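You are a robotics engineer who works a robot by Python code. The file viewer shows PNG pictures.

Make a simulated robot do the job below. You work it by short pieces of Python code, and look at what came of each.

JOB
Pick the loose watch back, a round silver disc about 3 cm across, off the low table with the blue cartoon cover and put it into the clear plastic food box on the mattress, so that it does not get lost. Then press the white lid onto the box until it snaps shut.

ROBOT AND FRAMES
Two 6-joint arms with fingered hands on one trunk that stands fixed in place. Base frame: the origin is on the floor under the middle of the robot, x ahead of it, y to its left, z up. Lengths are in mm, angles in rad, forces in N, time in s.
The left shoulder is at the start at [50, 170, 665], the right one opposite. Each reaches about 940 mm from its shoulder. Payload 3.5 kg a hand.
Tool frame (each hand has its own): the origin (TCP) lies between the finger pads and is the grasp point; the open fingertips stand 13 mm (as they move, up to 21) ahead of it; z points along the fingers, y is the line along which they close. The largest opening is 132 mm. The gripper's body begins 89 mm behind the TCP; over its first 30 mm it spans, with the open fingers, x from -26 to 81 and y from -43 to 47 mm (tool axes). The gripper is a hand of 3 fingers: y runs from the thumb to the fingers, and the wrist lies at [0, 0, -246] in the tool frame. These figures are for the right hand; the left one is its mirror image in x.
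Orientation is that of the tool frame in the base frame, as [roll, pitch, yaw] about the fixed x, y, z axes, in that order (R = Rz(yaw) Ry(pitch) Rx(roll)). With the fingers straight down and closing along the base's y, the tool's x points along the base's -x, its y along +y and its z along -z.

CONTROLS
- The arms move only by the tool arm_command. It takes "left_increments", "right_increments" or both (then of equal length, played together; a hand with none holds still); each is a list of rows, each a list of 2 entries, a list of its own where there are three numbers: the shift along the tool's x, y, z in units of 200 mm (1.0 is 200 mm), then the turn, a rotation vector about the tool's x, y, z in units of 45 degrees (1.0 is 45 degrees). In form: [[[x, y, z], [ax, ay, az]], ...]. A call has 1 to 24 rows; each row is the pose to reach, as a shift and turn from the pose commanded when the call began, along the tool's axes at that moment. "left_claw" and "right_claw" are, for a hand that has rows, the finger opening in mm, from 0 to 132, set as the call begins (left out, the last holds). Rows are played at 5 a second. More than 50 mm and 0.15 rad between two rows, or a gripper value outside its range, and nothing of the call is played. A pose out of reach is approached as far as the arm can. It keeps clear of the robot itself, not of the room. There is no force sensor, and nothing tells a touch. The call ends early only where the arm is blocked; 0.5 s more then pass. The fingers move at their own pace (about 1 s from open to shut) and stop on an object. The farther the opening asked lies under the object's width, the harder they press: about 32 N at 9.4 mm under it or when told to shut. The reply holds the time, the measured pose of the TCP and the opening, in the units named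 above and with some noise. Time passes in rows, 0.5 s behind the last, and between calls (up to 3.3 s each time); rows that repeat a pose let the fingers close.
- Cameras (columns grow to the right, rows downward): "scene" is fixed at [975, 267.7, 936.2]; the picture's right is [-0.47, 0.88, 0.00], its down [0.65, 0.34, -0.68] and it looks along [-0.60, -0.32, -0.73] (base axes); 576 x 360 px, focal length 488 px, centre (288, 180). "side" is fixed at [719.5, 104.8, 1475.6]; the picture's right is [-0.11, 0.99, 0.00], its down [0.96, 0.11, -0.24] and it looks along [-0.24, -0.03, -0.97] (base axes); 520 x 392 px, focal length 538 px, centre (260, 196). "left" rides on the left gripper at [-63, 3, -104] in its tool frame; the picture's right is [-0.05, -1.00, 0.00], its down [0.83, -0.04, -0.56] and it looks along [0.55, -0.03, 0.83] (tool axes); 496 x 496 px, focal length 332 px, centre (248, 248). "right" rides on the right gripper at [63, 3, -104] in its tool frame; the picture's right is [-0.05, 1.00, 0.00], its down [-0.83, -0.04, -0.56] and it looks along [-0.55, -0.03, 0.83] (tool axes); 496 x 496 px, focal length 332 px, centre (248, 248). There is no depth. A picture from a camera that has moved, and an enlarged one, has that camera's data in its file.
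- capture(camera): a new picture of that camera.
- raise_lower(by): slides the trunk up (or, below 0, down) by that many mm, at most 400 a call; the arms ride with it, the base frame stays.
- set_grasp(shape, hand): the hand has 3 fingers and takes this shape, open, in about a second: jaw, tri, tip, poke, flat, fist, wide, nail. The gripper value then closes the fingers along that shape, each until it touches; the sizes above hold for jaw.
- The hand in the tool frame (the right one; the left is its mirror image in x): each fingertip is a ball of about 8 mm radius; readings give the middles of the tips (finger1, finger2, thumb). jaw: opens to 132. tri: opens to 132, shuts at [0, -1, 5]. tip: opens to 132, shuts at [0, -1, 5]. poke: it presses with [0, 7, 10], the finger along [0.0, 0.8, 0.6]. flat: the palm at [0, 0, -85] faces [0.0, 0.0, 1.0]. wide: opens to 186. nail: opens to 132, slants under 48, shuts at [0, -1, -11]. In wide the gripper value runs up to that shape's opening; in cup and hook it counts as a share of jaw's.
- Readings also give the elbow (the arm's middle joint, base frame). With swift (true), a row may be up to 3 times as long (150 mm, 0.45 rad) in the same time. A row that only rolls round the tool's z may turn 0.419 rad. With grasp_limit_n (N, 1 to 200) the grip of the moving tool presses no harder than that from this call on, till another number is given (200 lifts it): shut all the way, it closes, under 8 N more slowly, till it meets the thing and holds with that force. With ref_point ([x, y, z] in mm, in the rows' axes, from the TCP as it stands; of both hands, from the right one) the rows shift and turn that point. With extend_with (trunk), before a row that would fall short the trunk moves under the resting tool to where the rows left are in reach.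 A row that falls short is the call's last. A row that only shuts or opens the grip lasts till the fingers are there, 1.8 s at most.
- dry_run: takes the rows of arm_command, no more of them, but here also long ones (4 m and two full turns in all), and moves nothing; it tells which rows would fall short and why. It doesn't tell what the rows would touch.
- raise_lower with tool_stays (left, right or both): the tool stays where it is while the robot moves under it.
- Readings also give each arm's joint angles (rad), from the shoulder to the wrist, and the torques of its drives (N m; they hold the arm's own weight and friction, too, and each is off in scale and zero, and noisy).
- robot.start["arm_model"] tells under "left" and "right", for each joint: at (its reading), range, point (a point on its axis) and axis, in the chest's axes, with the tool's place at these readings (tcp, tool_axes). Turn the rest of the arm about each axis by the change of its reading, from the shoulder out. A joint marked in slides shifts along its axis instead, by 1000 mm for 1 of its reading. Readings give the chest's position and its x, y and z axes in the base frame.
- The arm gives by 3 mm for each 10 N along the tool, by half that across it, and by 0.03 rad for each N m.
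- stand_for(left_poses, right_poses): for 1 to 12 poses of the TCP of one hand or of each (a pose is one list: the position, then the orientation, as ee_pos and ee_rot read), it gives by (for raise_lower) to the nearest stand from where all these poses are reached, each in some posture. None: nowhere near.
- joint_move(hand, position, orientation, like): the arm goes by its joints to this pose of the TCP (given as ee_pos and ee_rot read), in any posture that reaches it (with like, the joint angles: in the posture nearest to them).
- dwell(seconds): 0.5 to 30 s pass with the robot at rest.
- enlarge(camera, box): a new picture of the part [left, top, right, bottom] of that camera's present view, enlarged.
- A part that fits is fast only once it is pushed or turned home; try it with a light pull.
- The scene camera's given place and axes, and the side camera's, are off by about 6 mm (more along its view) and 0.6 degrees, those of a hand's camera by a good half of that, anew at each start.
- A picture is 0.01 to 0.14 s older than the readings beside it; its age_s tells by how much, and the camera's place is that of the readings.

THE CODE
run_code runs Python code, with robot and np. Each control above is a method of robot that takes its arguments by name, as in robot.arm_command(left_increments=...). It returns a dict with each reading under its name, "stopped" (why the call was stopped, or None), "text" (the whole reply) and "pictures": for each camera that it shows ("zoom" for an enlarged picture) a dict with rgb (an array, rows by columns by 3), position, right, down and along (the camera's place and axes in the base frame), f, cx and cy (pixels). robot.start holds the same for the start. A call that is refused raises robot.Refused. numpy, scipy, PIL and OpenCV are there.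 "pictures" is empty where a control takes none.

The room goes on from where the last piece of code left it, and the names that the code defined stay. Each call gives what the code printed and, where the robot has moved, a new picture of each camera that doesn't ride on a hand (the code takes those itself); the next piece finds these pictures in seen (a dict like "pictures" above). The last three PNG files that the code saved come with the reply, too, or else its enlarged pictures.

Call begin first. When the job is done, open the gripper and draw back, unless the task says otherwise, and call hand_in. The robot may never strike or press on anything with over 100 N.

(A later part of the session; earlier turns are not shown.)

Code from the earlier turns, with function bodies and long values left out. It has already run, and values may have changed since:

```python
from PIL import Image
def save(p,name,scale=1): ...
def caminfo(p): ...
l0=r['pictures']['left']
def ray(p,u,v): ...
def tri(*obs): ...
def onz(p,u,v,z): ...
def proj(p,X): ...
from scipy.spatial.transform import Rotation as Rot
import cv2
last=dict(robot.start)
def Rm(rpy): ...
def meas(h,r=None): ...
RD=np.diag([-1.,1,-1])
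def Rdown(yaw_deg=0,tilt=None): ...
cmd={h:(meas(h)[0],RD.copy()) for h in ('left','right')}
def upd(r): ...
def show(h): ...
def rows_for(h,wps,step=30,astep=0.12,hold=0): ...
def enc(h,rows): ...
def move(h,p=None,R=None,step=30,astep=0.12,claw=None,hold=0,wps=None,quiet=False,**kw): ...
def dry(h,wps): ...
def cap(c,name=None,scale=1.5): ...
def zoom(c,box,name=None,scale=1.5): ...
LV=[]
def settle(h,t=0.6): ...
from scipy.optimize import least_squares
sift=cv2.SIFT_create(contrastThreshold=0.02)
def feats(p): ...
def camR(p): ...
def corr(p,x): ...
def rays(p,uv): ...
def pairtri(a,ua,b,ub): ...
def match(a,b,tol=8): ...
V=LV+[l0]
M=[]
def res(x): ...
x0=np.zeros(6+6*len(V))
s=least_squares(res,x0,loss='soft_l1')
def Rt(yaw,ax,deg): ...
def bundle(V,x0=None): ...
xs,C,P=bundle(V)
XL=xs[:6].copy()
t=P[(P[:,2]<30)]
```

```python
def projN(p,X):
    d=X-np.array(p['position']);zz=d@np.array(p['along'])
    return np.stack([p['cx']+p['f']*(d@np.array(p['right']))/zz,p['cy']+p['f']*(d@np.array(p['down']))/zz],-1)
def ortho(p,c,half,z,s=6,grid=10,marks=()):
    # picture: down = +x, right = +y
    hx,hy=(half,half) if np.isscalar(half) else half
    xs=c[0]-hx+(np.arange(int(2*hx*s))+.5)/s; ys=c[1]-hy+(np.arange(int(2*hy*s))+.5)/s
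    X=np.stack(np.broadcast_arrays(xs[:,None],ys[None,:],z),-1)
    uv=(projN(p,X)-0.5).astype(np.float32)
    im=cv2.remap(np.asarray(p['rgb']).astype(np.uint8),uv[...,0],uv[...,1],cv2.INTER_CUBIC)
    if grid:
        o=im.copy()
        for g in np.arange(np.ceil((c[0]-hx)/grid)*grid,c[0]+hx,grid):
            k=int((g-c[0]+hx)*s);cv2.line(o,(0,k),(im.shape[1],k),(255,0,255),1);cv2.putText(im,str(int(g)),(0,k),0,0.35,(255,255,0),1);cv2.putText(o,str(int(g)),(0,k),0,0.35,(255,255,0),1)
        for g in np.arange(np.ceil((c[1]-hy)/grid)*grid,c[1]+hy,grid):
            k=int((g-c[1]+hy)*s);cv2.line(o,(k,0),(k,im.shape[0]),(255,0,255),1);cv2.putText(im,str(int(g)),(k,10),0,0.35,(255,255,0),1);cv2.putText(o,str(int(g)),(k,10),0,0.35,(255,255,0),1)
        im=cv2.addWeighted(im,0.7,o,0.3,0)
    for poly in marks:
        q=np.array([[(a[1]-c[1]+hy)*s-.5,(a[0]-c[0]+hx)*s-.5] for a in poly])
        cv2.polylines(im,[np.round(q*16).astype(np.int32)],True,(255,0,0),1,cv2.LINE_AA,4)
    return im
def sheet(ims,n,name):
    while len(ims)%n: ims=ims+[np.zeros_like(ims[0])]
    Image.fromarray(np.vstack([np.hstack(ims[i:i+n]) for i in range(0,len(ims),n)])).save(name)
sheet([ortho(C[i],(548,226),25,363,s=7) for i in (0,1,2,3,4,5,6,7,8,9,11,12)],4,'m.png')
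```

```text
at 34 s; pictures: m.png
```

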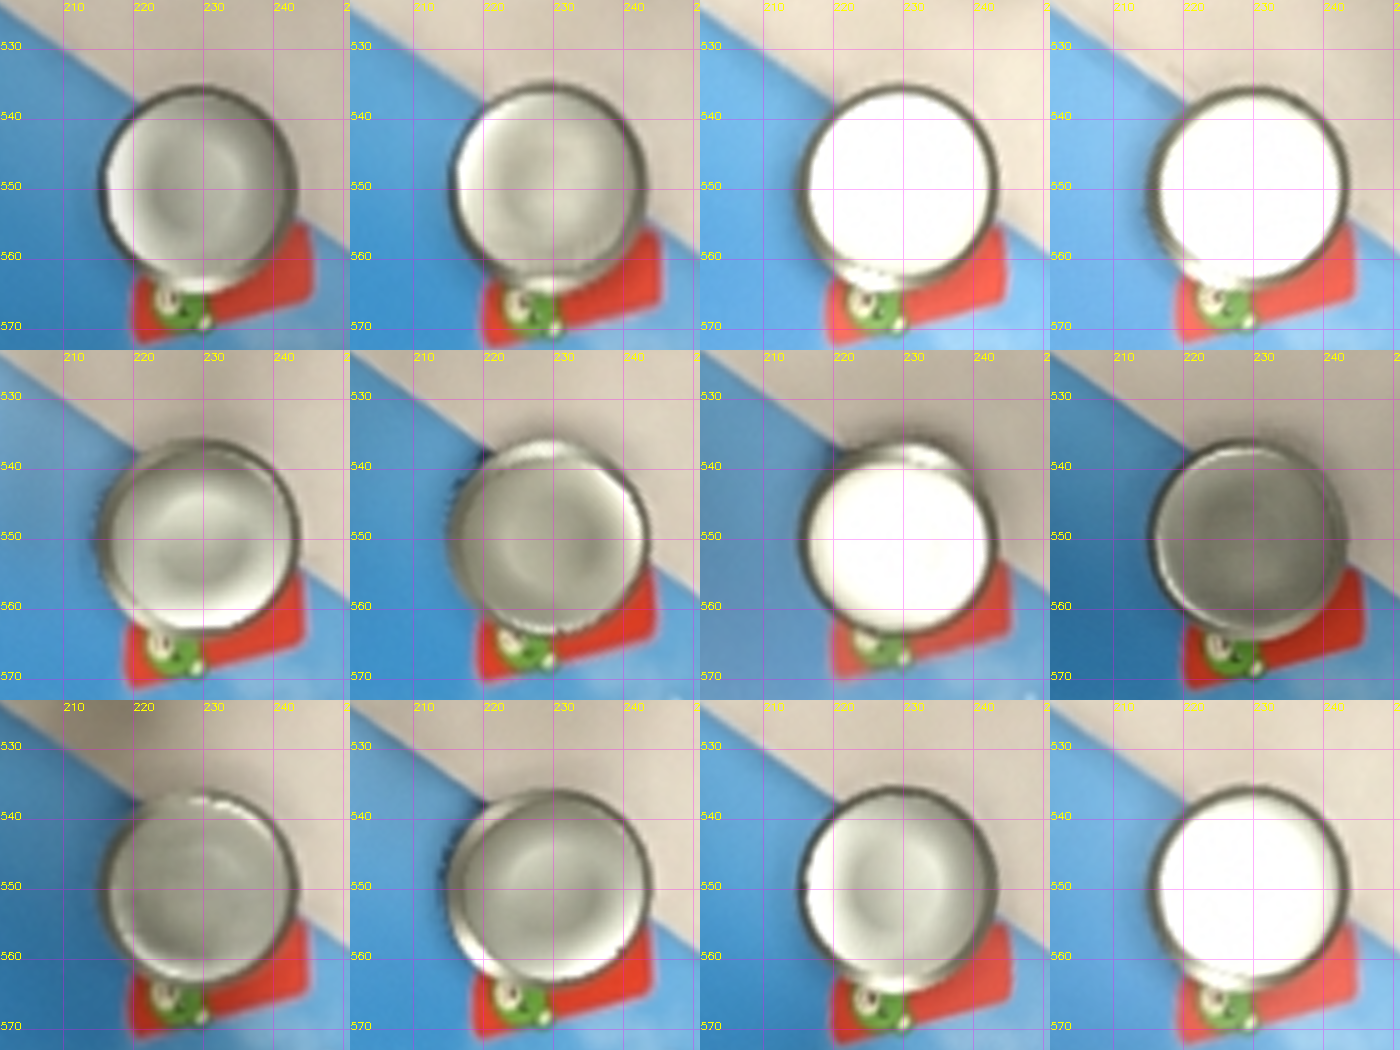

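```python
sheet([ortho(C[i],(540,55),(90,55),145,s=3.2) for i in (0,1,2,6,10,11,12,7)],4,'m.png')
r=robot.set_grasp(shape='nail',hand='left'); upd(r); print(r['text'])
r=move('left',[550,229,440],RD,claw=40,hold=4); print(last['left_fingertips'])
l2=cap('left','l2.png')
```

```text
time_s: 34.9
left_ee_pos: [561.0, 210.1, 491.1]
left_ee_rot: [-3.139, 0.002, 3.141]
left_grip_width: 131.7
left_shape: nail
left_fingertips: [[-12.6, 73.4, 5.3], [12.0, 74.2, 5.8], [0.0, -75.2, 4.6]]
left_joint angles: [0.079, 1.712, 0.0, 0.096, 0.002, -1.71, 1.492]
left_joint torques: [0.31, 12.66, 0.86, 2.02, -0.06, 0.03, -0.05]
left_elbow: [459.1, 200.3, 724.3]
right_ee_pos: [656.8, -129.1, 577.4]
right_ee_rot: [-3.141, 0.0, 3.141]
right_grip_width: 131.6
right_shape: jaw
right_fingertips: [[12.8, 73.5, 4.9], [-12.3, 74.2, 4.8], [-0.3, -74.7, 4.4]]
right_joint angles: [-0.068, 1.827, 0.0, 0.209, 0.0, -1.827, -1.503]
right_joint torques: [0.29, 15.08, -0.16, 6.39, 0.1, 0.04, 0.0]
right_elbow: [559.9, -136.1, 800.5]
trunk travel left (down, up): [-150.0, 560.0]
chest position: [0.1, 0.0, 664.6]
chest axes: [[1.0, 0.0, -0.0003], [0.0, 1.0, -0.0001], [0.0003, 0.0001, 1.0]]
left pos [550.4 230.1 437.4] cmd [550. 229. 440.] roterr(mrad) [-2.6 -2.  -0.6] grip 46.5 tq [0.49, 12.31, 0.79, 0.18, -0.09, 0.07, -0.08] stopped None
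[[-11.3, 27.1, -11.2], [11.7, 27.4, -11.1], [-1.2, -30.5, -8.3]]
at 37 s; pictures: scene, side, m.png, l2.png
```

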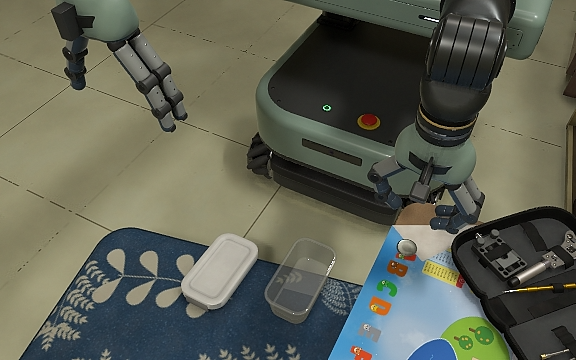

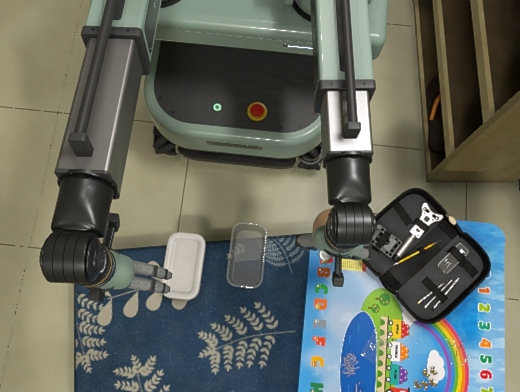

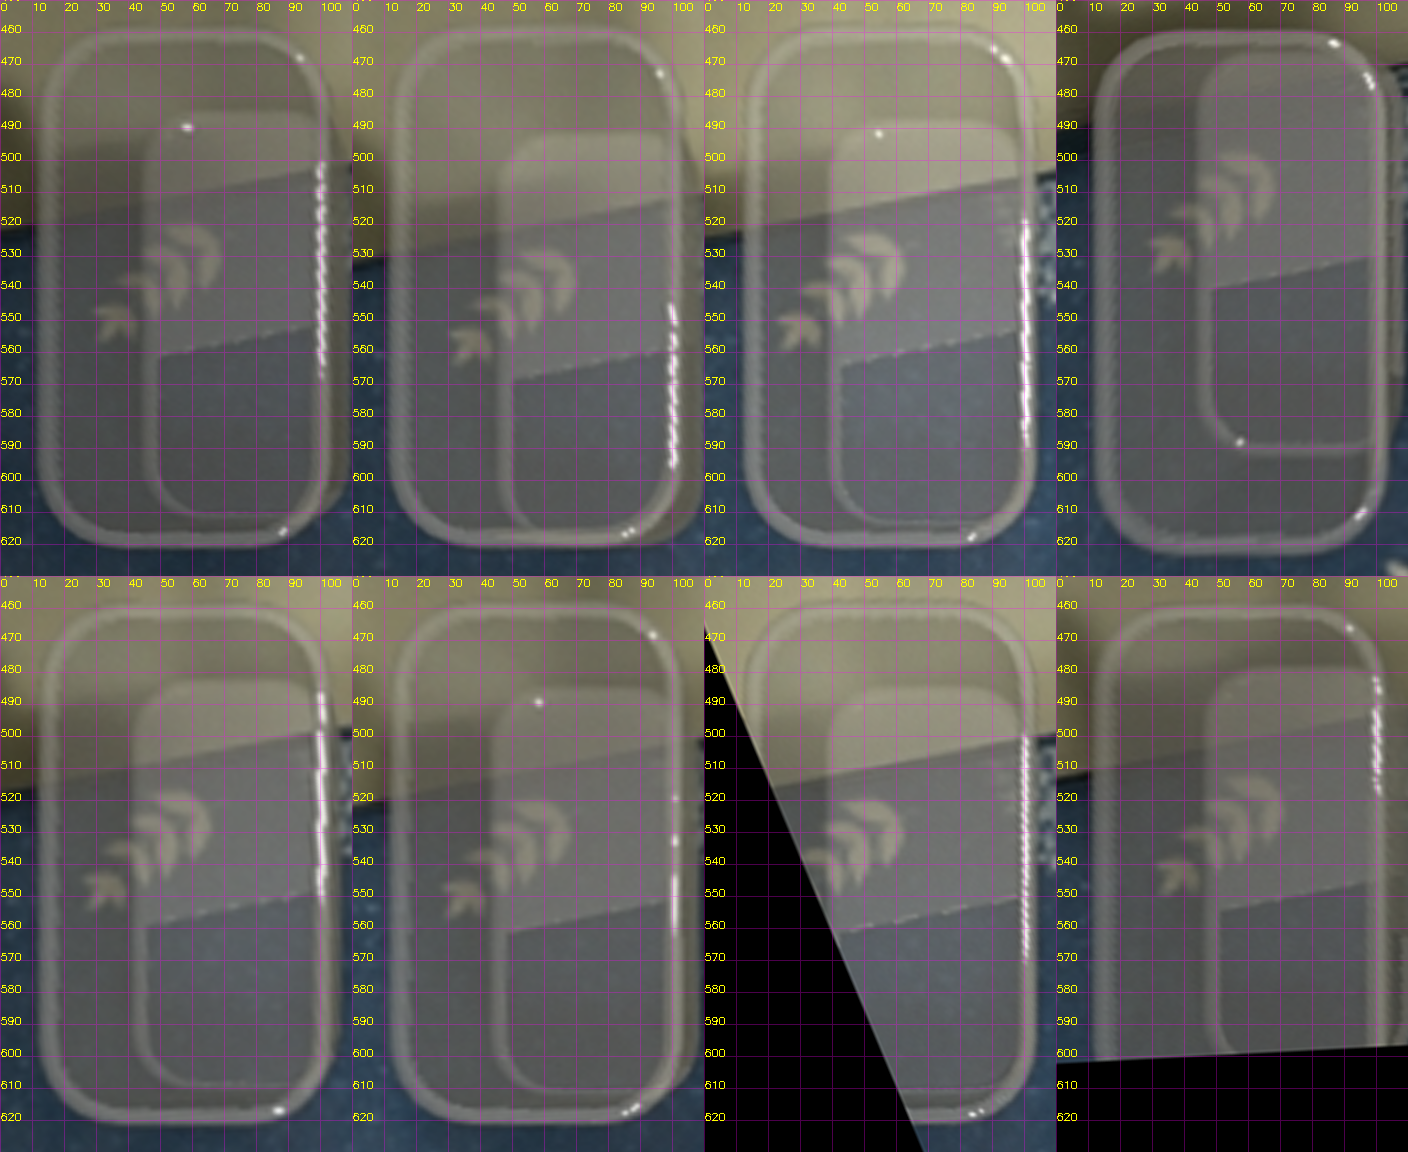

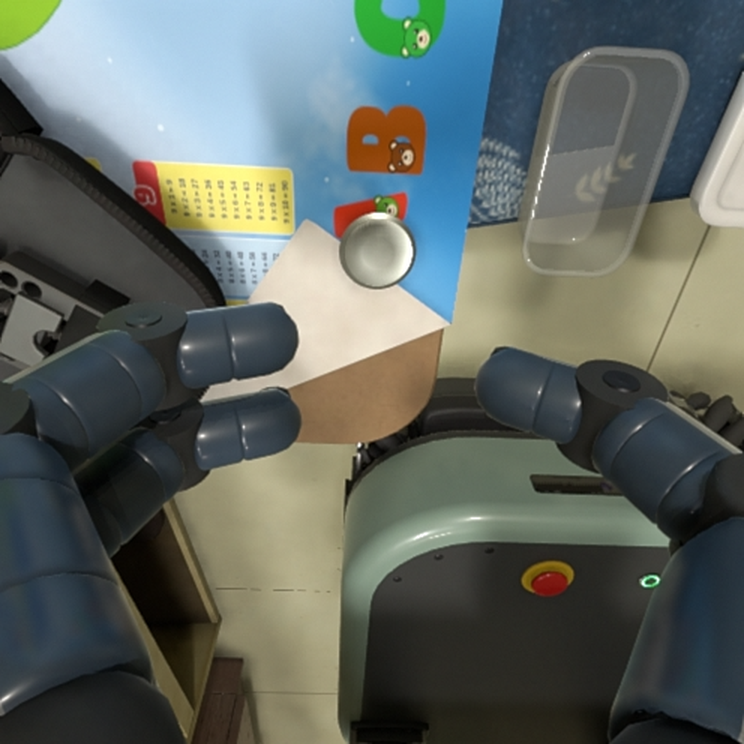

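```python
def tips(h):
    p,R=meas(h); return np.array([p+R@np.array(t) for t in last[h+'_fingertips']])
def servo(h,p,R=None,tol=0.6,n=3,step=10,**kw):
    # free air only: bring the measured TCP to p
    p=np.array(p,float)
    for i in range(n):
        e=p-meas(h)[0]
        if np.abs(e).max()<tol: break
        move(h,cmd[h][0]+e,R,step=step,quiet=True,hold=1,**kw)
    show(h)
move('left',[550,229,430],Rdown(-90),claw=39,astep=0.14)
print(last['left_fingertips'],last['left_grip_width'])
move('left',[550.5,229.3,385],step=12,hold=2)
print(last['left_fingertips']); print(tips('left'))
l3=corr(cap('left','l3.png'),XL)
zoom('scene',[350,190,470,290],'z.png')
```

```text
left pos [550.6 229.8 430.7] cmd [550. 229. 430.] roterr(mrad) [2.  2.6 3.2] grip 39.1 tq [0.37, 12.36, 0.67, 0.27, -0.04, 0.04, -0.11] stopped None
[[-12.0, 28.1, -11.3], [11.8, 28.1, -10.5], [0.2, -28.2, -11.8]] 39.1
left pos [550.1 229.4 386.3] cmd [550.5 229.3 385. ] roterr(mrad) [2.  2.6 3.2] grip 39.1 tq [0.24, 12.19, 0.73, -1.32, -0.04, 0.09, -0.08] stopped None
[[-12.0, 28.1, -11.3], [11.8, 28.1, -10.5], [0.2, -28.2, -11.8]]
[[578.3 217.5 397.5]
 [578.2 241.3 396.8]
 [521.9 229.5 398.2]]
at 41 s; pictures: scene, side, l3.png, z.png
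```

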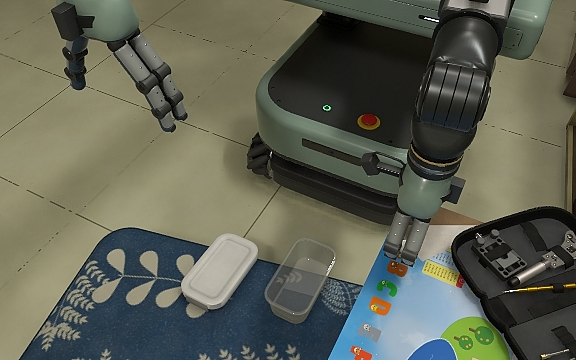

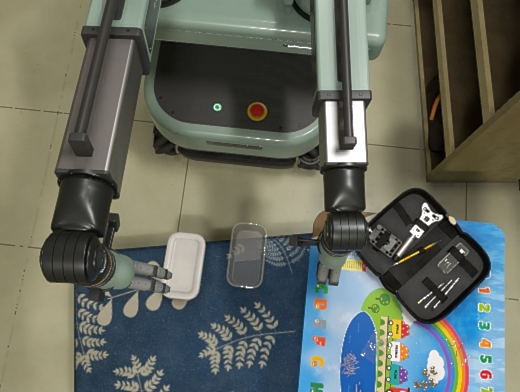

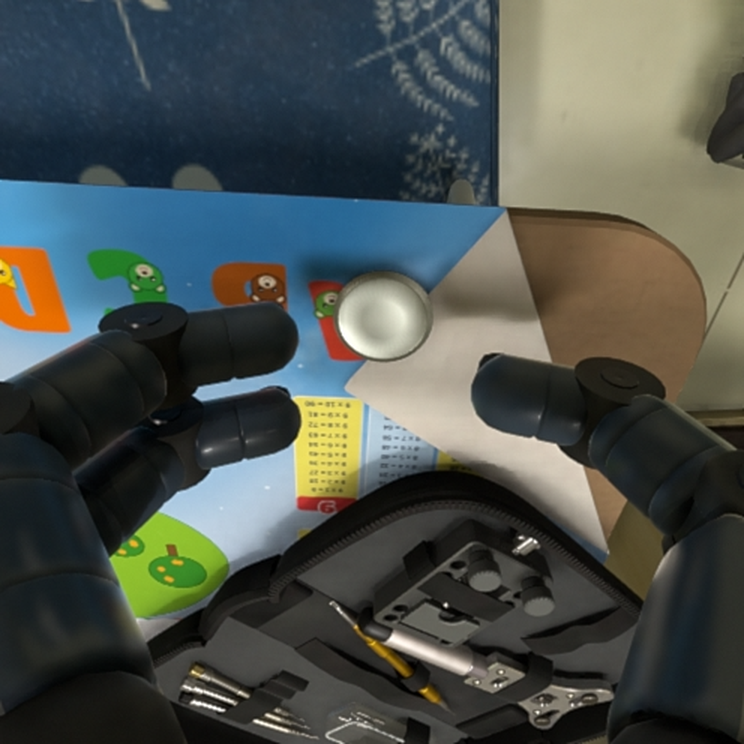

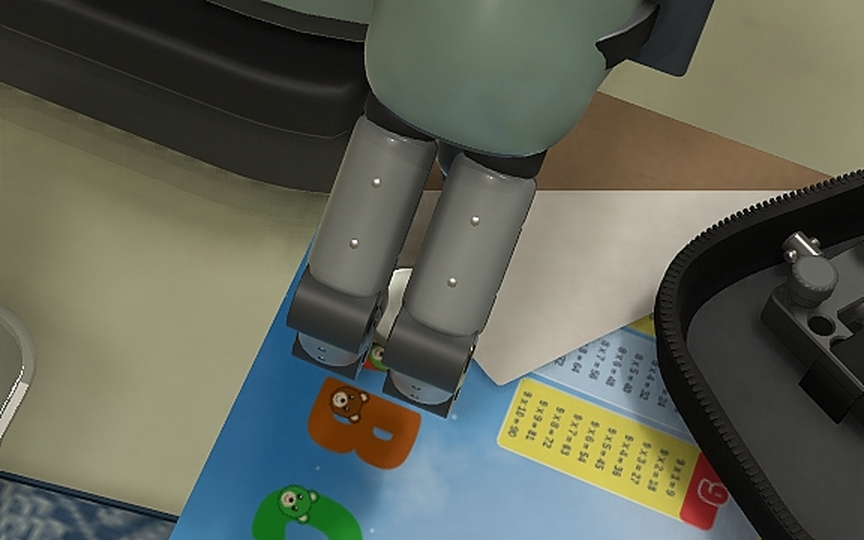

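```python
Image.fromarray(ortho(l3,(550,229),25,364,s=10)).save('o.png')
move('left',[550.5,229.3,366],step=8,hold=1)
base=last['left_joint torques'][1]
for z in (363,361,359.5,358,356.5,355):
    move('left',[cmd['left'][0][0],cmd['left'][0][1],z],step=8,hold=1)
    print('   ',last['left_fingertips'],tips('left')[:,2])
    if base-last['left_joint torques'][1]>1.5: break
l4=corr(cap('left','l4.png'),XL)
```

```text
left pos [550.8 229.6 367.6] cmd [550.5 229.3 366. ] roterr(mrad) [2.  2.6 3.2] grip 39.1 tq [0.38, 12.18, 0.69, -1.53, -0.03, 0.07, -0.09] stopped None
left pos [551.2 229.2 364.3] cmd [550.5 229.3 363. ] roterr(mrad) [2.  2.6 3.2] grip 39.1 tq [0.25, 12.13, 0.86, -1.67, -0.04, 0.06, -0.08] stopped None
    [[-12.0, 28.1, -11.3], [11.8, 28.1, -10.5], [0.2, -28.2, -11.8]] [375.5 374.8 376.2]
left pos [550.7 227.3 362.3] cmd [550.5 229.3 361. ] roterr(mrad) [2.  2.6 3.2] grip 39.1 tq [0.17, 12.21, 0.75, -1.78, -0.06, 0.11, -0.08] stopped None
    [[-12.0, 28.1, -11.3], [11.8, 28.1, -10.5], [0.2, -28.2, -11.8]] [373.5 372.8 374.2]
left pos [550.3 229.8 361.2] cmd [550.5 229.3 359.5] roterr(mrad) [2.  2.6 3.2] grip 39.1 tq [0.26, 12.08, 0.72, -1.91, -0.04, 0.1, -0.07] stopped None
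    [[-12.0, 28.1, -11.3], [11.8, 28.1, -10.5], [0.2, -28.2, -11.8]] [372.4 371.7 373.1]
left pos [551.  230.  360.2] cmd [550.5 229.3 358. ] roterr(mrad) [2.  2.6 3.2] grip 39.1 tq [0.41, 12.39, 0.62, -1.91, -0.05, 0.1, -0.07] stopped None
    [[-12.0, 28.1, -11.3], [11.8, 28.1, -10.5], [0.2, -28.2, -11.8]] [371.4 370.7 372.1]
left pos [550.9 229.3 358.2] cmd [550.5 229.3 356.5] roterr(mrad) [2.  3.6 3.2] grip 39.2 tq [0.13, 11.09, 0.63, -1.21, -0.05, 0.18, -0.09] stopped None
    [[-12.0, 28.1, -11.3], [11.8, 28.1, -10.5], [0.2, -28.2, -11.8]] [369.4 368.6 370.1]
left pos [550.7 229.3 357.8] cmd [550.5 229.3 355. ] roterr(mrad) [2.  3.6 3.2] grip 39.5 tq [0.33, 10.3, 0.65, -0.89, -0.05, 0.24, -0.07] stopped None
    [[-12.0, 28.1, -11.3], [11.8, 28.1, -10.5], [0.2, -28.2, -11.8]] [369.  368.2 369.7]
at 46 s; pictures: scene, side, o.png, l4.png
```

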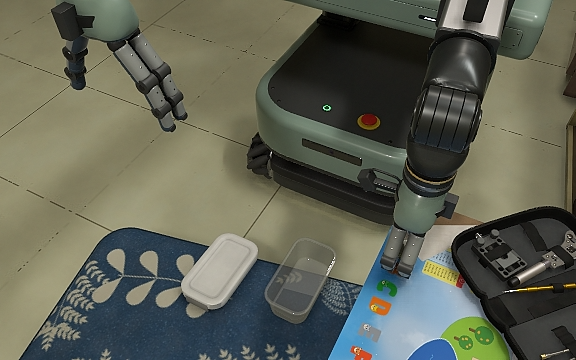

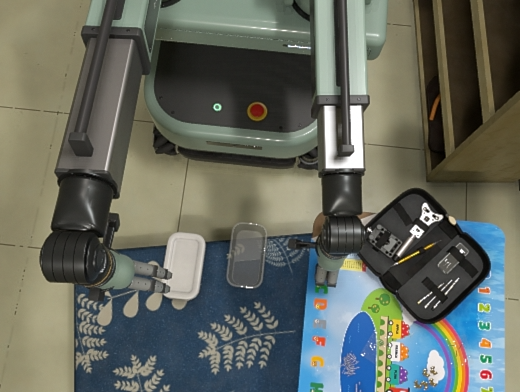

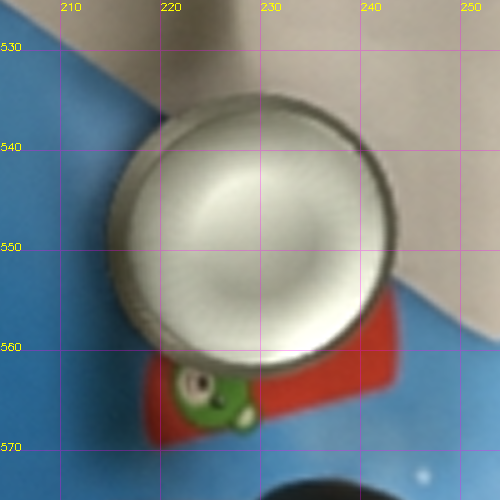

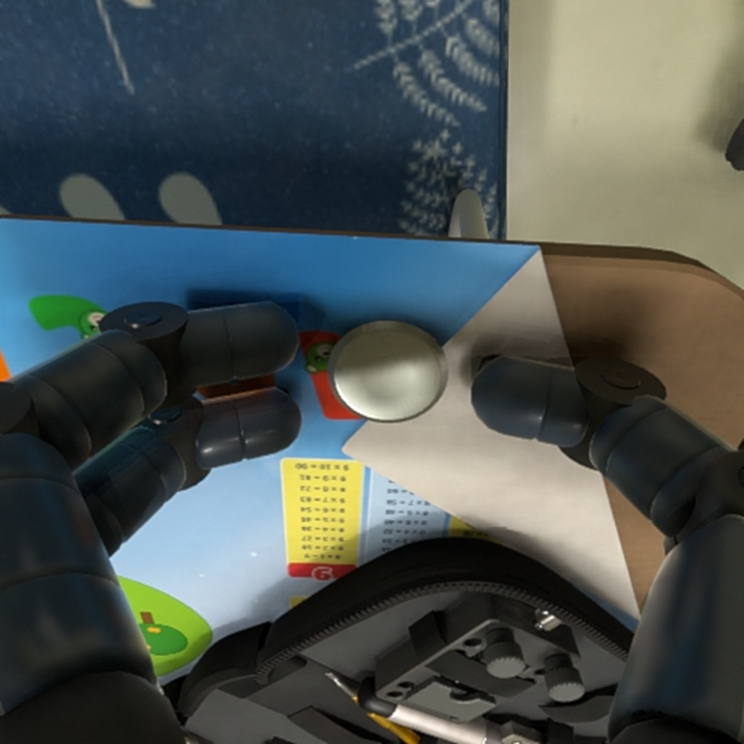

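```python
move('left',claw=0,hold=5,grasp_limit_n=5)
print(last['left_fingertips'])
move('left',hold=3)
print(last['left_fingertips'])
l5=corr(cap('left','l5.png'),XL)
```

```text
left pos [550.5 229.4 358.6] cmd [550.5 229.3 355. ] roterr(mrad) [2.  3.6 3.2] grip 14.4 tq [0.17, 10.12, 0.68, -0.6, -0.02, 0.23, -0.06] stopped None
[[-12.8, 12.3, -9.9], [12.0, 11.7, -10.2], [-0.7, -23.7, -11.3]]
left pos [550.9 229.4 358.5] cmd [550.5 229.3 355. ] roterr(mrad) [2.  3.6 3.2] grip 14.3 tq [0.39, 9.2, 0.81, -1.04, -0.02, 0.14, -0.1] stopped None
[[-12.8, 12.3, -9.9], [12.0, 11.7, -10.2], [-0.7, -23.7, -11.3]]
at 49 s; pictures: scene, side, l5.png
```

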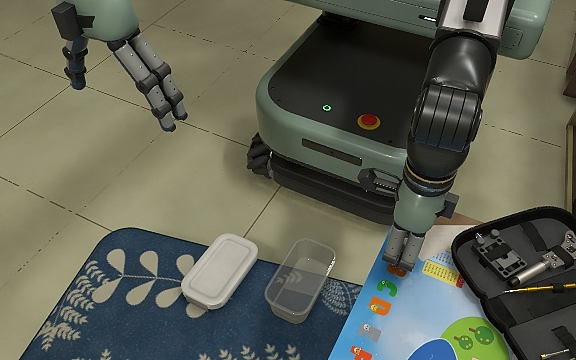

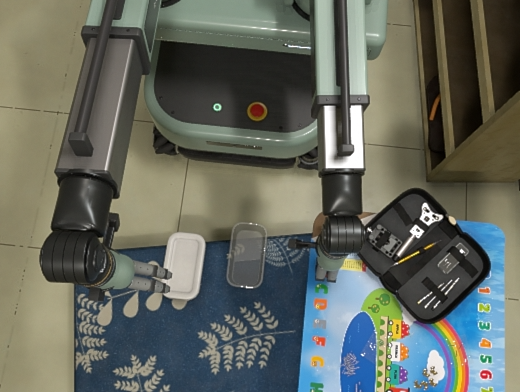

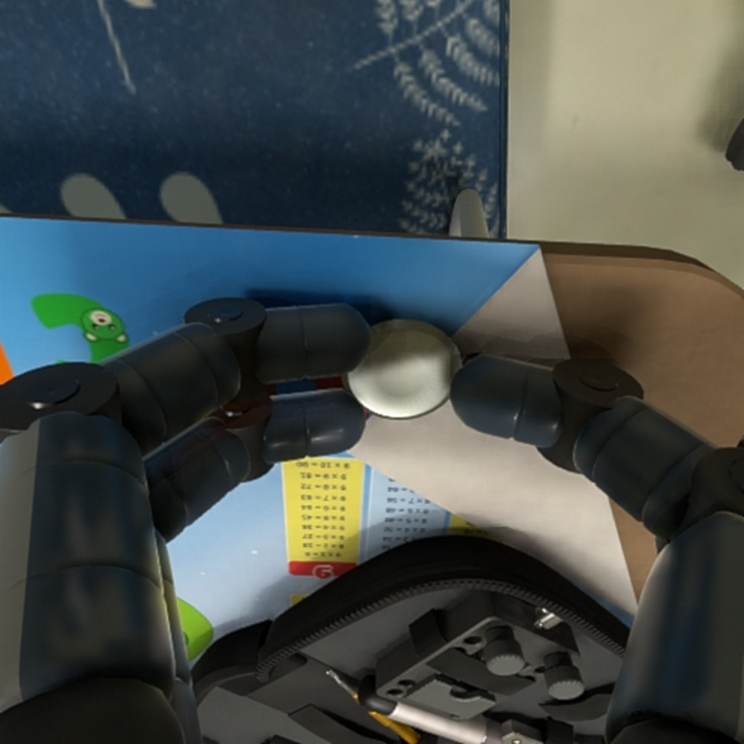

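```python
move('left',[550.5,229.3,378],step=6,hold=2)
print(last['left_fingertips'])
l6=corr(cap('left','l6.png'),XL)
zoom('left',[190,180,350,320],'z.png',1.5)
zoom('scene',[360,210,450,285],'z2.png',1.5)
```

```text
left pos [551.3 229.6 379.8] cmd [550.5 229.3 378. ] roterr(mrad) [2.  2.6 3.2] grip 12.9 tq [0.27, 13.03, 0.72, -1.3, -0.02, -0.05, -0.07] stopped None
[[-12.8, 12.3, -9.9], [12.0, 11.7, -10.2], [0.2, -23.3, -11.2]]
at 50 s; pictures: scene, side, l6.png, z.png, z2.png
```

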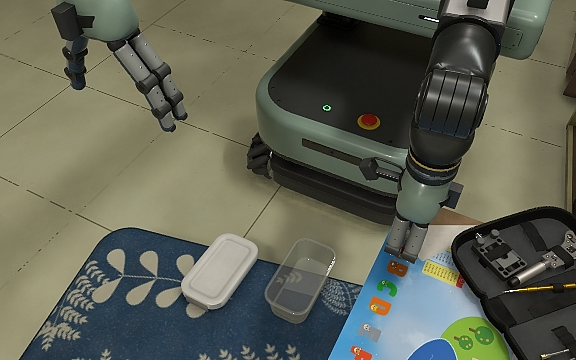

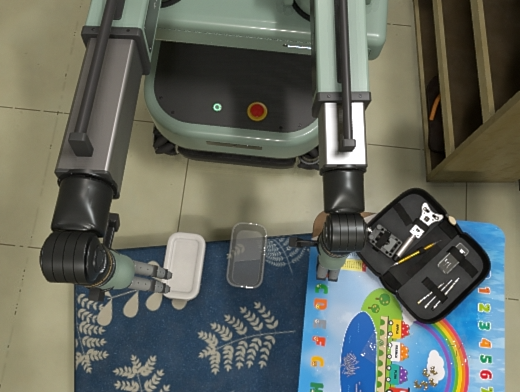

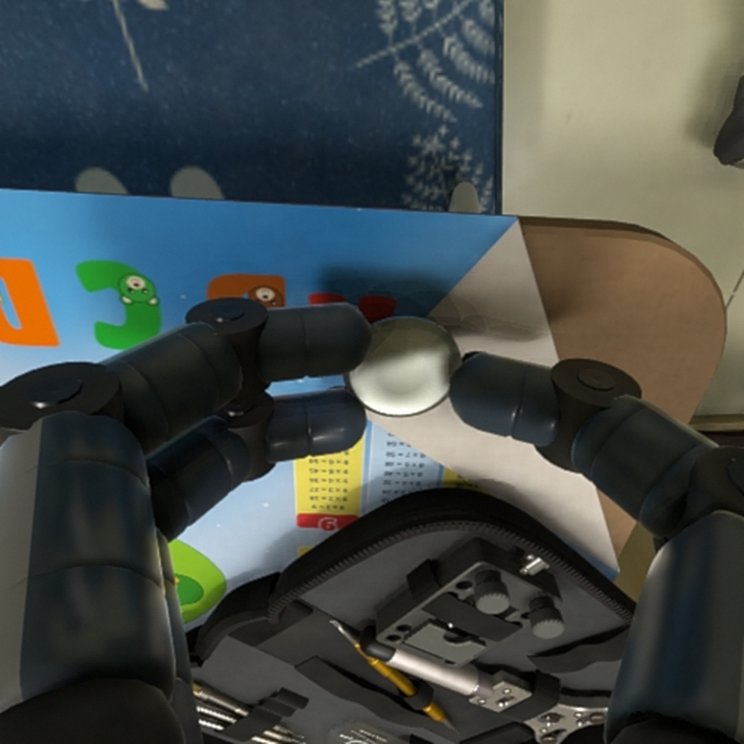

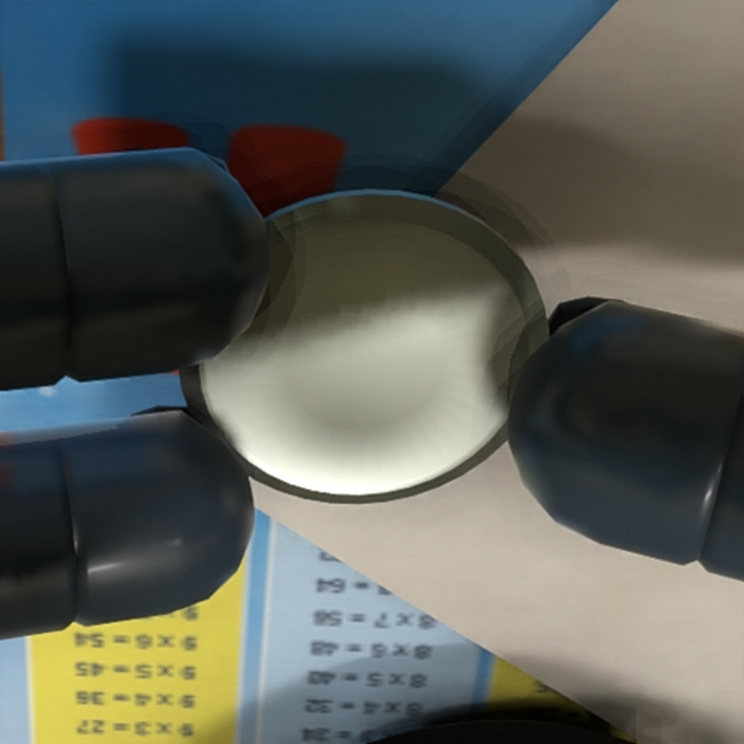

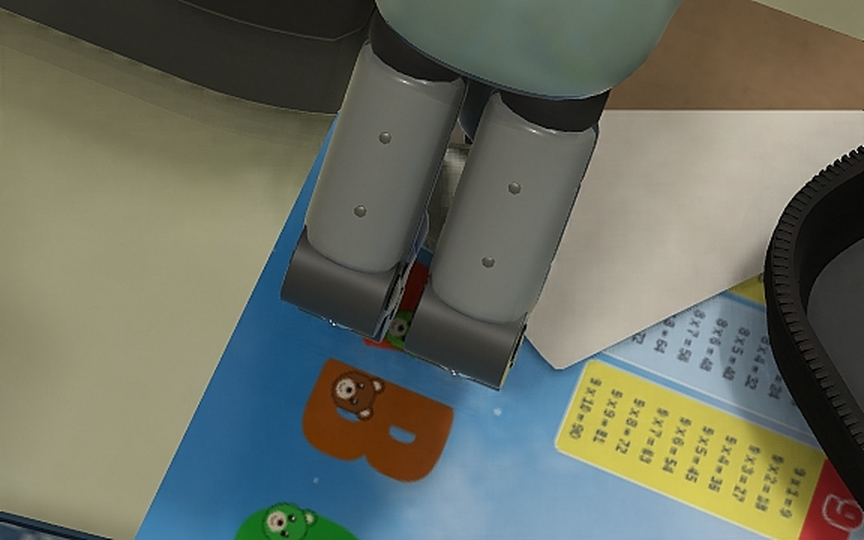

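```python
def intool(p,u,v,axis,val):
    o,d=ray(p,u,v);t,R=p['tcp'];o=R.T@(o-t);d=R.T@d
    return o+d*(val-o[axis])/d[axis]
print('finger PIP',intool(l6,52/1.5,390/1.5,0,-23),'DIP',intool(l6,226/1.5,314/1.5,0,-22))
print('thumb PIP',intool(l6,750/1.5,475/1.5,0,-12),'DIP',intool(l6,596/1.5,379/1.5,0,-11))
dry('left',[([550,229,395],None),([541,57,395],None),([541,57,92],None)])
move('left',wps=[([550.5,229.3,395],None),([541,57,395],None)],step=12)
move('left',[541,57,200],step=15,hold=2)
print(last['left_fingertips'])
l7=corr(cap('left','l7.png'),XL)
```

```text
finger PIP [-23.   50.  -45.3] DIP [-22.   32.  -17.7]
thumb PIP [-12.  -57.3 -46. ] DIP [-11.  -43.1 -18.3]
every row is in reach
left fingertips at the last pose, as now bent (base frame): [[553.0, 45.0, 103.0], [553.0, 69.0, 103.0], [518.0, 57.0, 104.0]]
left pos [542.4  57.7 394.5] cmd [541.  57. 395.] roterr(mrad) [2.  2.6 3.2] grip 12.9 tq [0.14, 12.77, 0.75, -0.83, 0.04, 0.05, -0.05] stopped None
left pos [541.2  55.6 200.4] cmd [541.  57. 200.] roterr(mrad) [2.  2.6 3.2] grip 12.8 tq [0.63, 12.3, 0.64, -6.49, -0.02, 0.07, -0.12] stopped None
[[-12.8, 12.3, -9.9], [12.0, 11.7, -10.2], [0.2, -23.3, -11.2]]
at 57 s; pictures: scene, side, l7.png
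```

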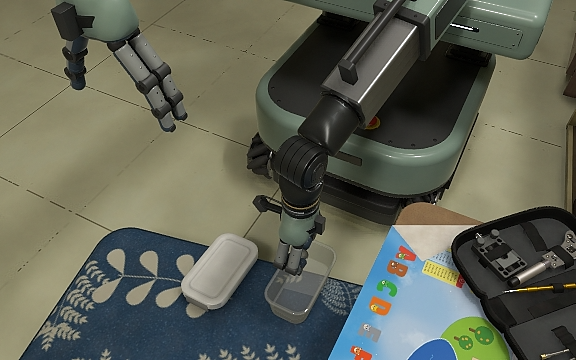

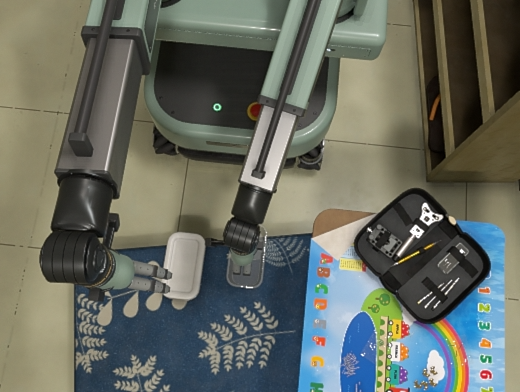

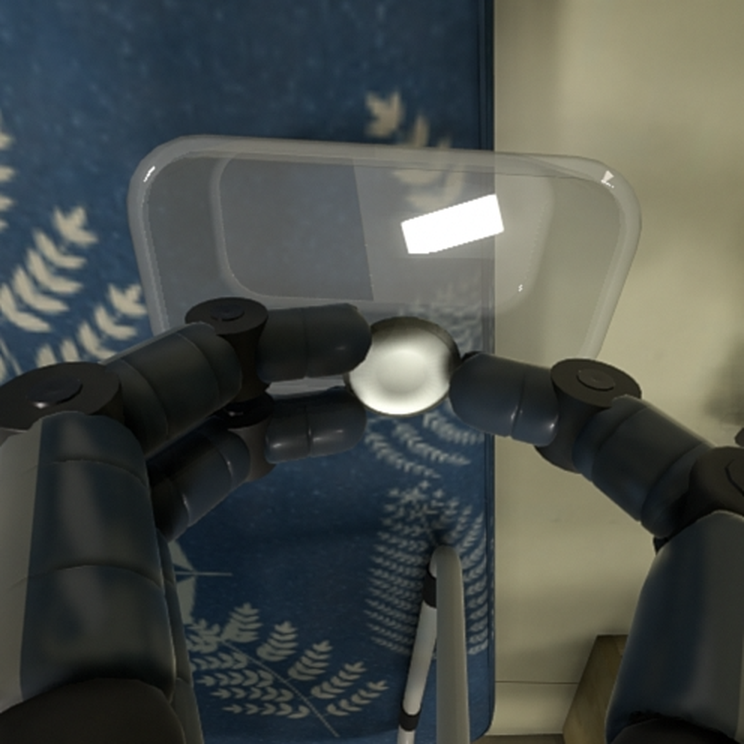

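```python
def rrect(c,L,W,r,yaw=0,n=8):
    pts=[]
    for k,(sx,sy) in enumerate([(1,1),(-1,1),(-1,-1),(1,-1)]):
        for a in np.linspace(k*np.pi/2,(k+1)*np.pi/2,n):
            pts.append([sx*(L/2-r)+r*np.cos(a),sy*(W/2-r)+r*np.sin(a)])
    pts=np.array(pts);t=np.radians(yaw)
    return pts@np.array([[np.cos(t),np.sin(t)],[-np.sin(t),np.cos(t)]])+np.array(c[:2])
sheet([ortho(p,(540,57),(90,55),147,s=4.5) for p in (l7,C[2],C[6])],3,'m.png')
sheet([ortho(p,(540,57),(90,55),90,s=4.5) for p in (l7,C[2],C[6])],3,'m2.png')
```

```text
at 57 s; pictures: m.png, m2.png
```

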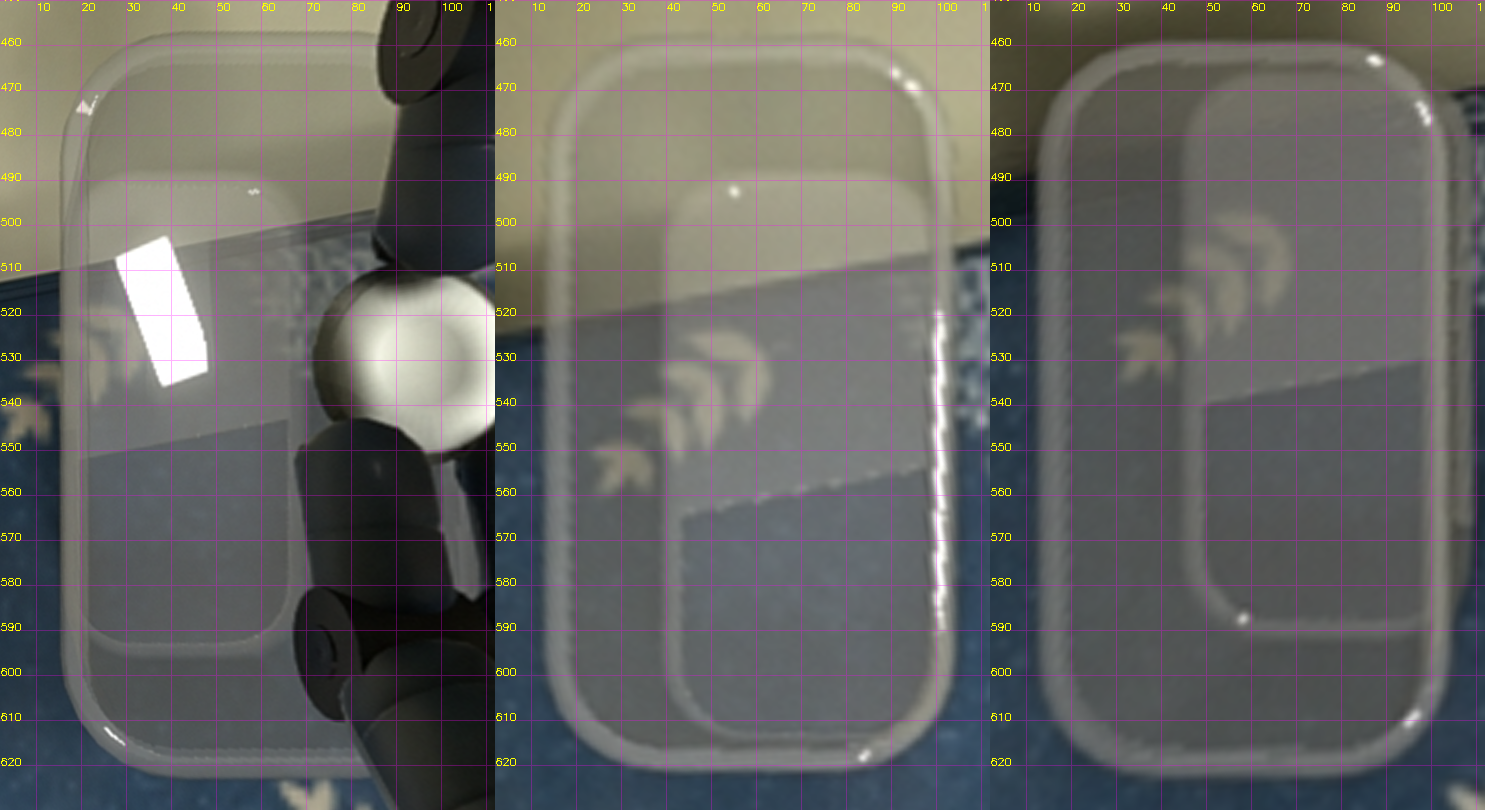

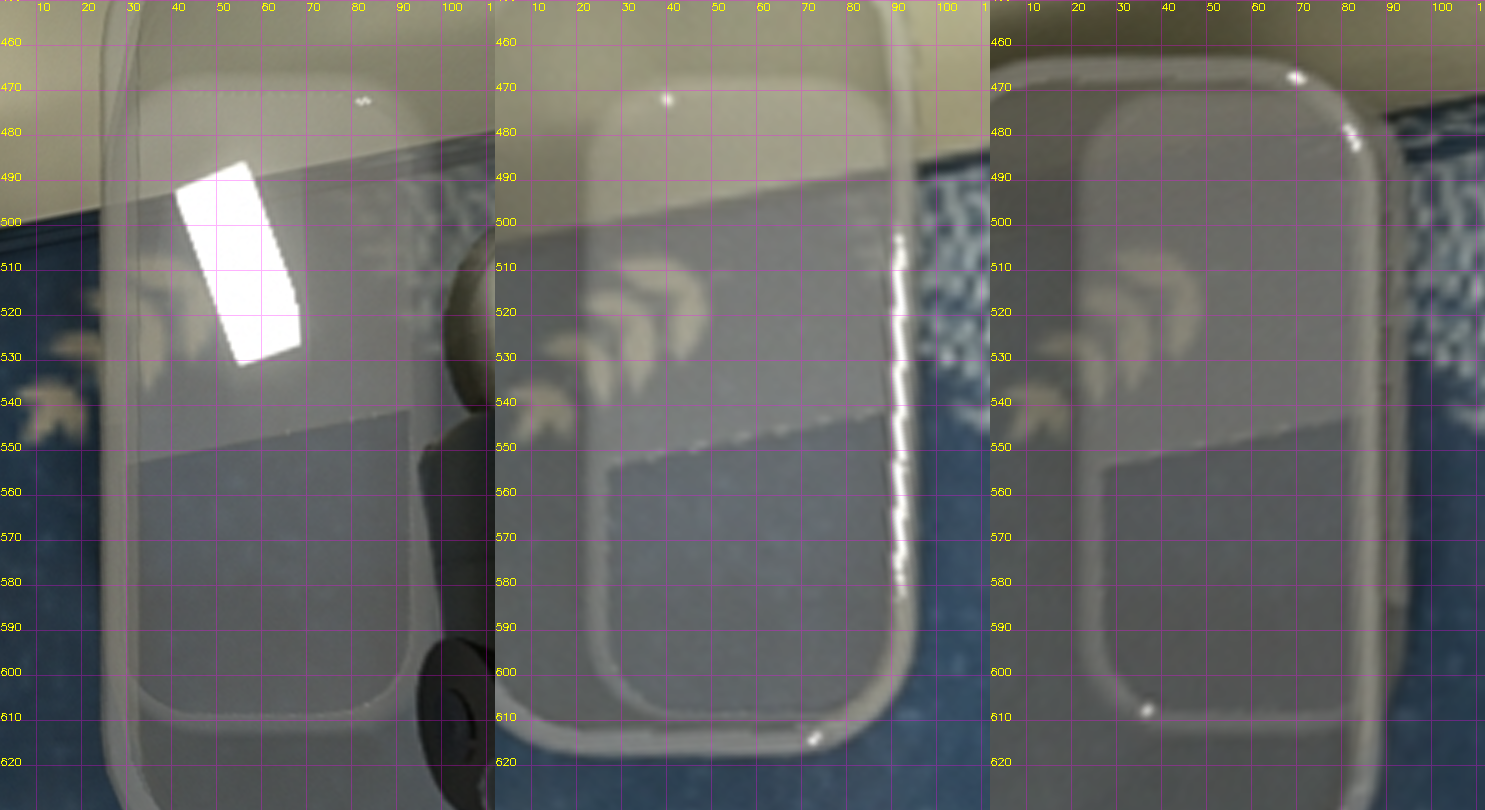

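```python
move('left',[541,58.5,160],step=12,hold=1)
servo('left',[541.3,58.5,160],tol=1.0,n=2)
c=cmd['left'][0].copy()
move('left',[c[0],c[1],120],step=8,hold=1)
move('left',[c[0],c[1],99],step=6,hold=1)
l8=corr(cap('left','l8.png'),XL)
zoom('scene',[240,200,380,330],'z.png')
```

```text
left pos [542.3  58.1 160.7] cmd [541.   58.5 160. ] roterr(mrad) [2.  2.6 3.2] grip 12.8 tq [0.31, 12.13, 0.46, -7.49, -0.06, 0.07, -0.08] stopped None
left pos [540.9  58.4 160.6] cmd [540.   58.9 159.3] roterr(mrad) [2.  2.6 3.2] grip 12.8 tq [0.26, 12.82, 0.71, -7.66, -0.07, 0.0, -0.05] stopped None
left pos [539.6  58.5 120.7] cmd [540.   58.9 120. ] roterr(mrad) [2.  2.6 3.2] grip 12.8 tq [0.28, 12.13, 0.83, -8.18, -0.02, 0.07, -0.08] stopped None
left pos [540.3  59.2  99.6] cmd [540.   58.9  99. ] roterr(mrad) [2.  2.6 3.2] grip 12.8 tq [0.34, 12.13, 0.75, -8.5, -0.06, 0.07, -0.07] stopped None
at 62 s; pictures: scene, side, l8.png, z.png
```

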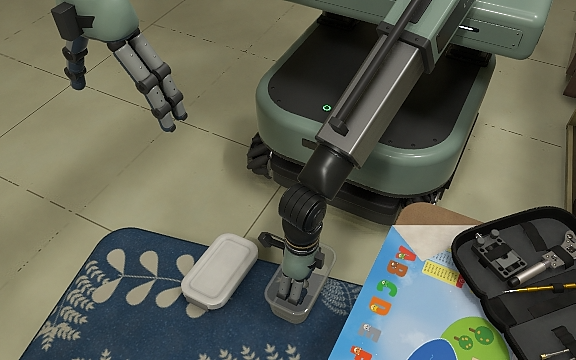

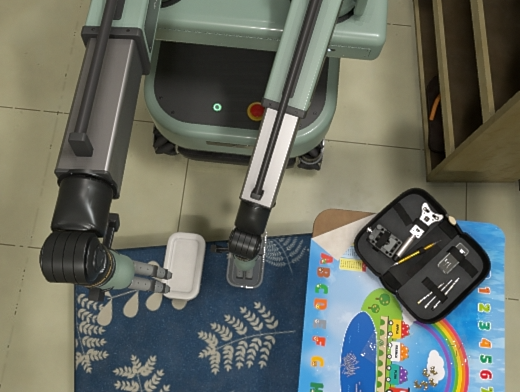

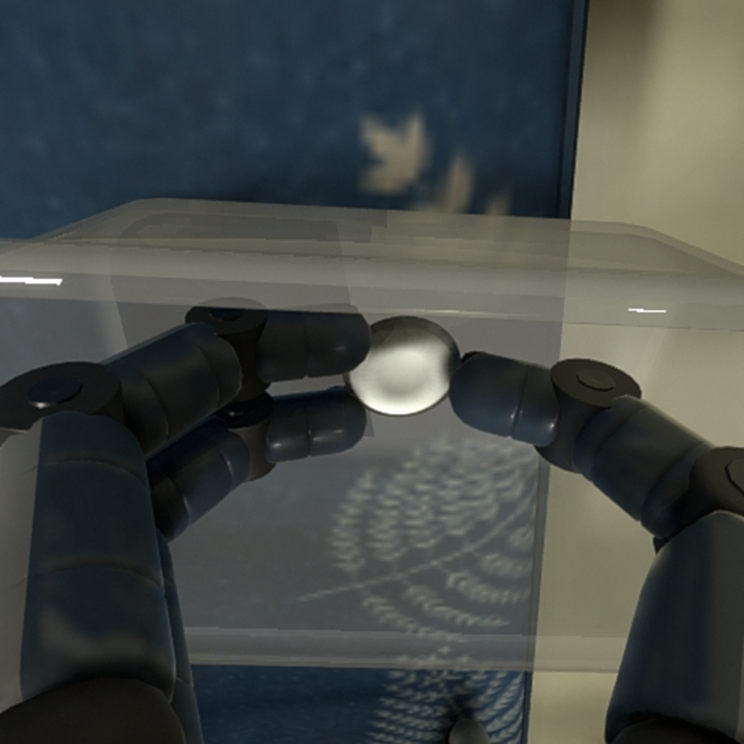

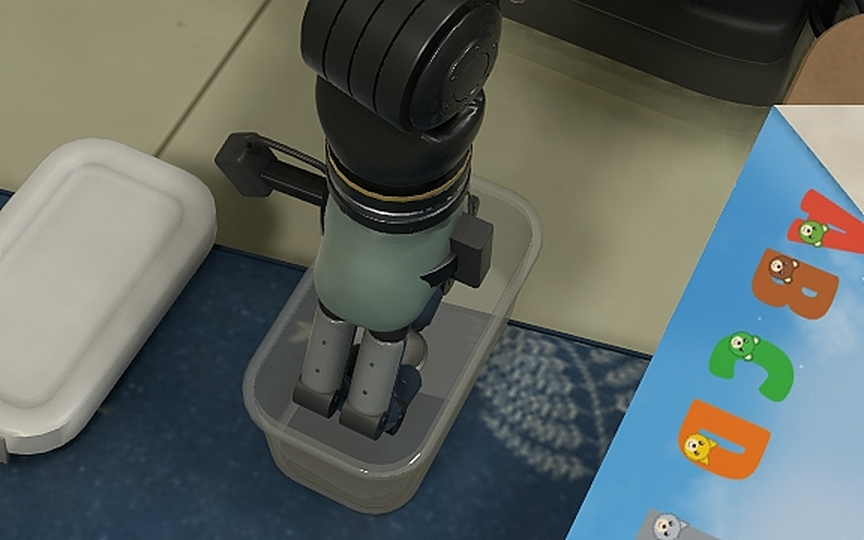

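```python
c=cmd['left'][0].copy()
for z in (95,93,91.5,90,88.5,87,85.5):
    move('left',[c[0]+0.5,c[1],z],step=8,hold=1)
    if 12.2-last['left_joint torques'][1]>0.9: break
print(last['left_fingertips'])
l9=corr(cap('left','l9.png'),XL)
```

```text
left pos [541.3  58.5  95.4] cmd [540.5  58.9  95. ] roterr(mrad) [2.  2.6 3.2] grip 12.8 tq [0.37, 12.36, 0.67, -8.76, -0.04, 0.07, -0.06] stopped None
left pos [540.8  58.4  94.8] cmd [540.5  58.9  93. ] roterr(mrad) [2.  2.6 3.2] grip 12.8 tq [0.48, 12.18, 0.7, -8.62, -0.06, 0.11, -0.09] stopped None
left pos [540.6  58.3  92.8] cmd [540.5  58.9  91.5] roterr(mrad) [2.  2.6 3.2] grip 12.8 tq [0.53, 11.68, 0.57, -8.28, -0.05, 0.07, -0.08] stopped None
left pos [540.6  58.3  92.5] cmd [540.5  58.9  90. ] roterr(mrad) [2.  2.6 3.2] grip 13.0 tq [0.58, 10.37, 0.72, -6.99, -0.02, 0.17, -0.06] stopped None
[[-12.8, 12.3, -9.9], [12.0, 11.7, -10.2], [-0.5, -23.3, -11.7]]
at 65 s; pictures: scene, side, l9.png
```

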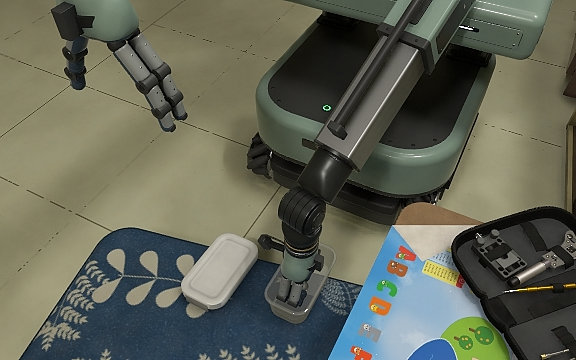

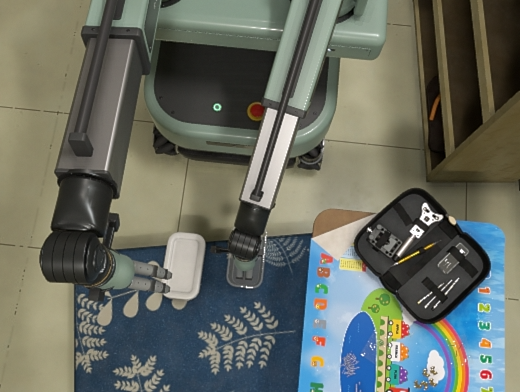

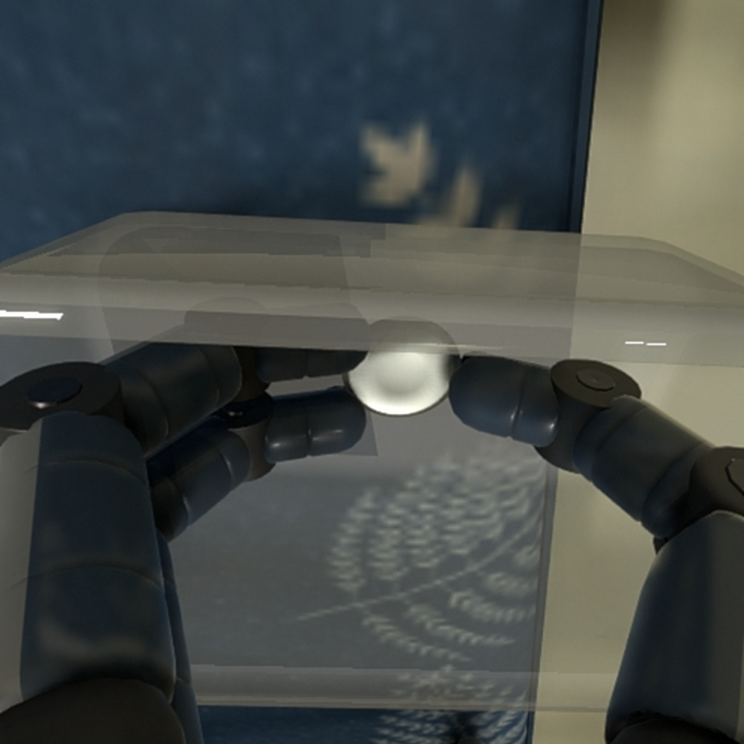

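```python
move('left',[c[0]+0.5,c[1],93],hold=1)
move('left',claw=31,hold=5); print(last['left_fingertips'])
l10=corr(cap('left','l10.png'),XL)
move('left',[c[0]+0.5,c[1],106],step=4,hold=1); print(last['left_fingertips'])
l11=corr(cap('left','l11.png'),XL)
```

```text
left pos [540.7  57.5  92.2] cmd [540.5  58.9  93. ] roterr(mrad) [2.  2.6 3.2] grip 12.6 tq [0.45, 13.09, 0.71, -9.05, -0.03, 0.02, -0.07] stopped None
left pos [540.8  57.5  92.3] cmd [540.5  58.9  93. ] roterr(mrad) [2.  2.6 3.2] grip 31.6 tq [0.45, 12.82, 0.87, -8.84, -0.04, 0.01, -0.08] stopped None
[[-12.2, 24.2, -11.5], [11.6, 23.5, -11.4], [0.0, -25.6, -12.9]]
left pos [541.2  58.4 105.3] cmd [540.5  58.9 106. ] roterr(mrad) [2.  2.6 3.2] grip 31.6 tq [0.3, 13.11, 0.63, -8.79, -0.03, -0.05, -0.07] stopped None
[[-12.2, 24.2, -11.5], [11.6, 23.5, -11.4], [0.0, -25.6, -12.9]]
at 69 s; pictures: scene, side, l10.png, l11.png
```

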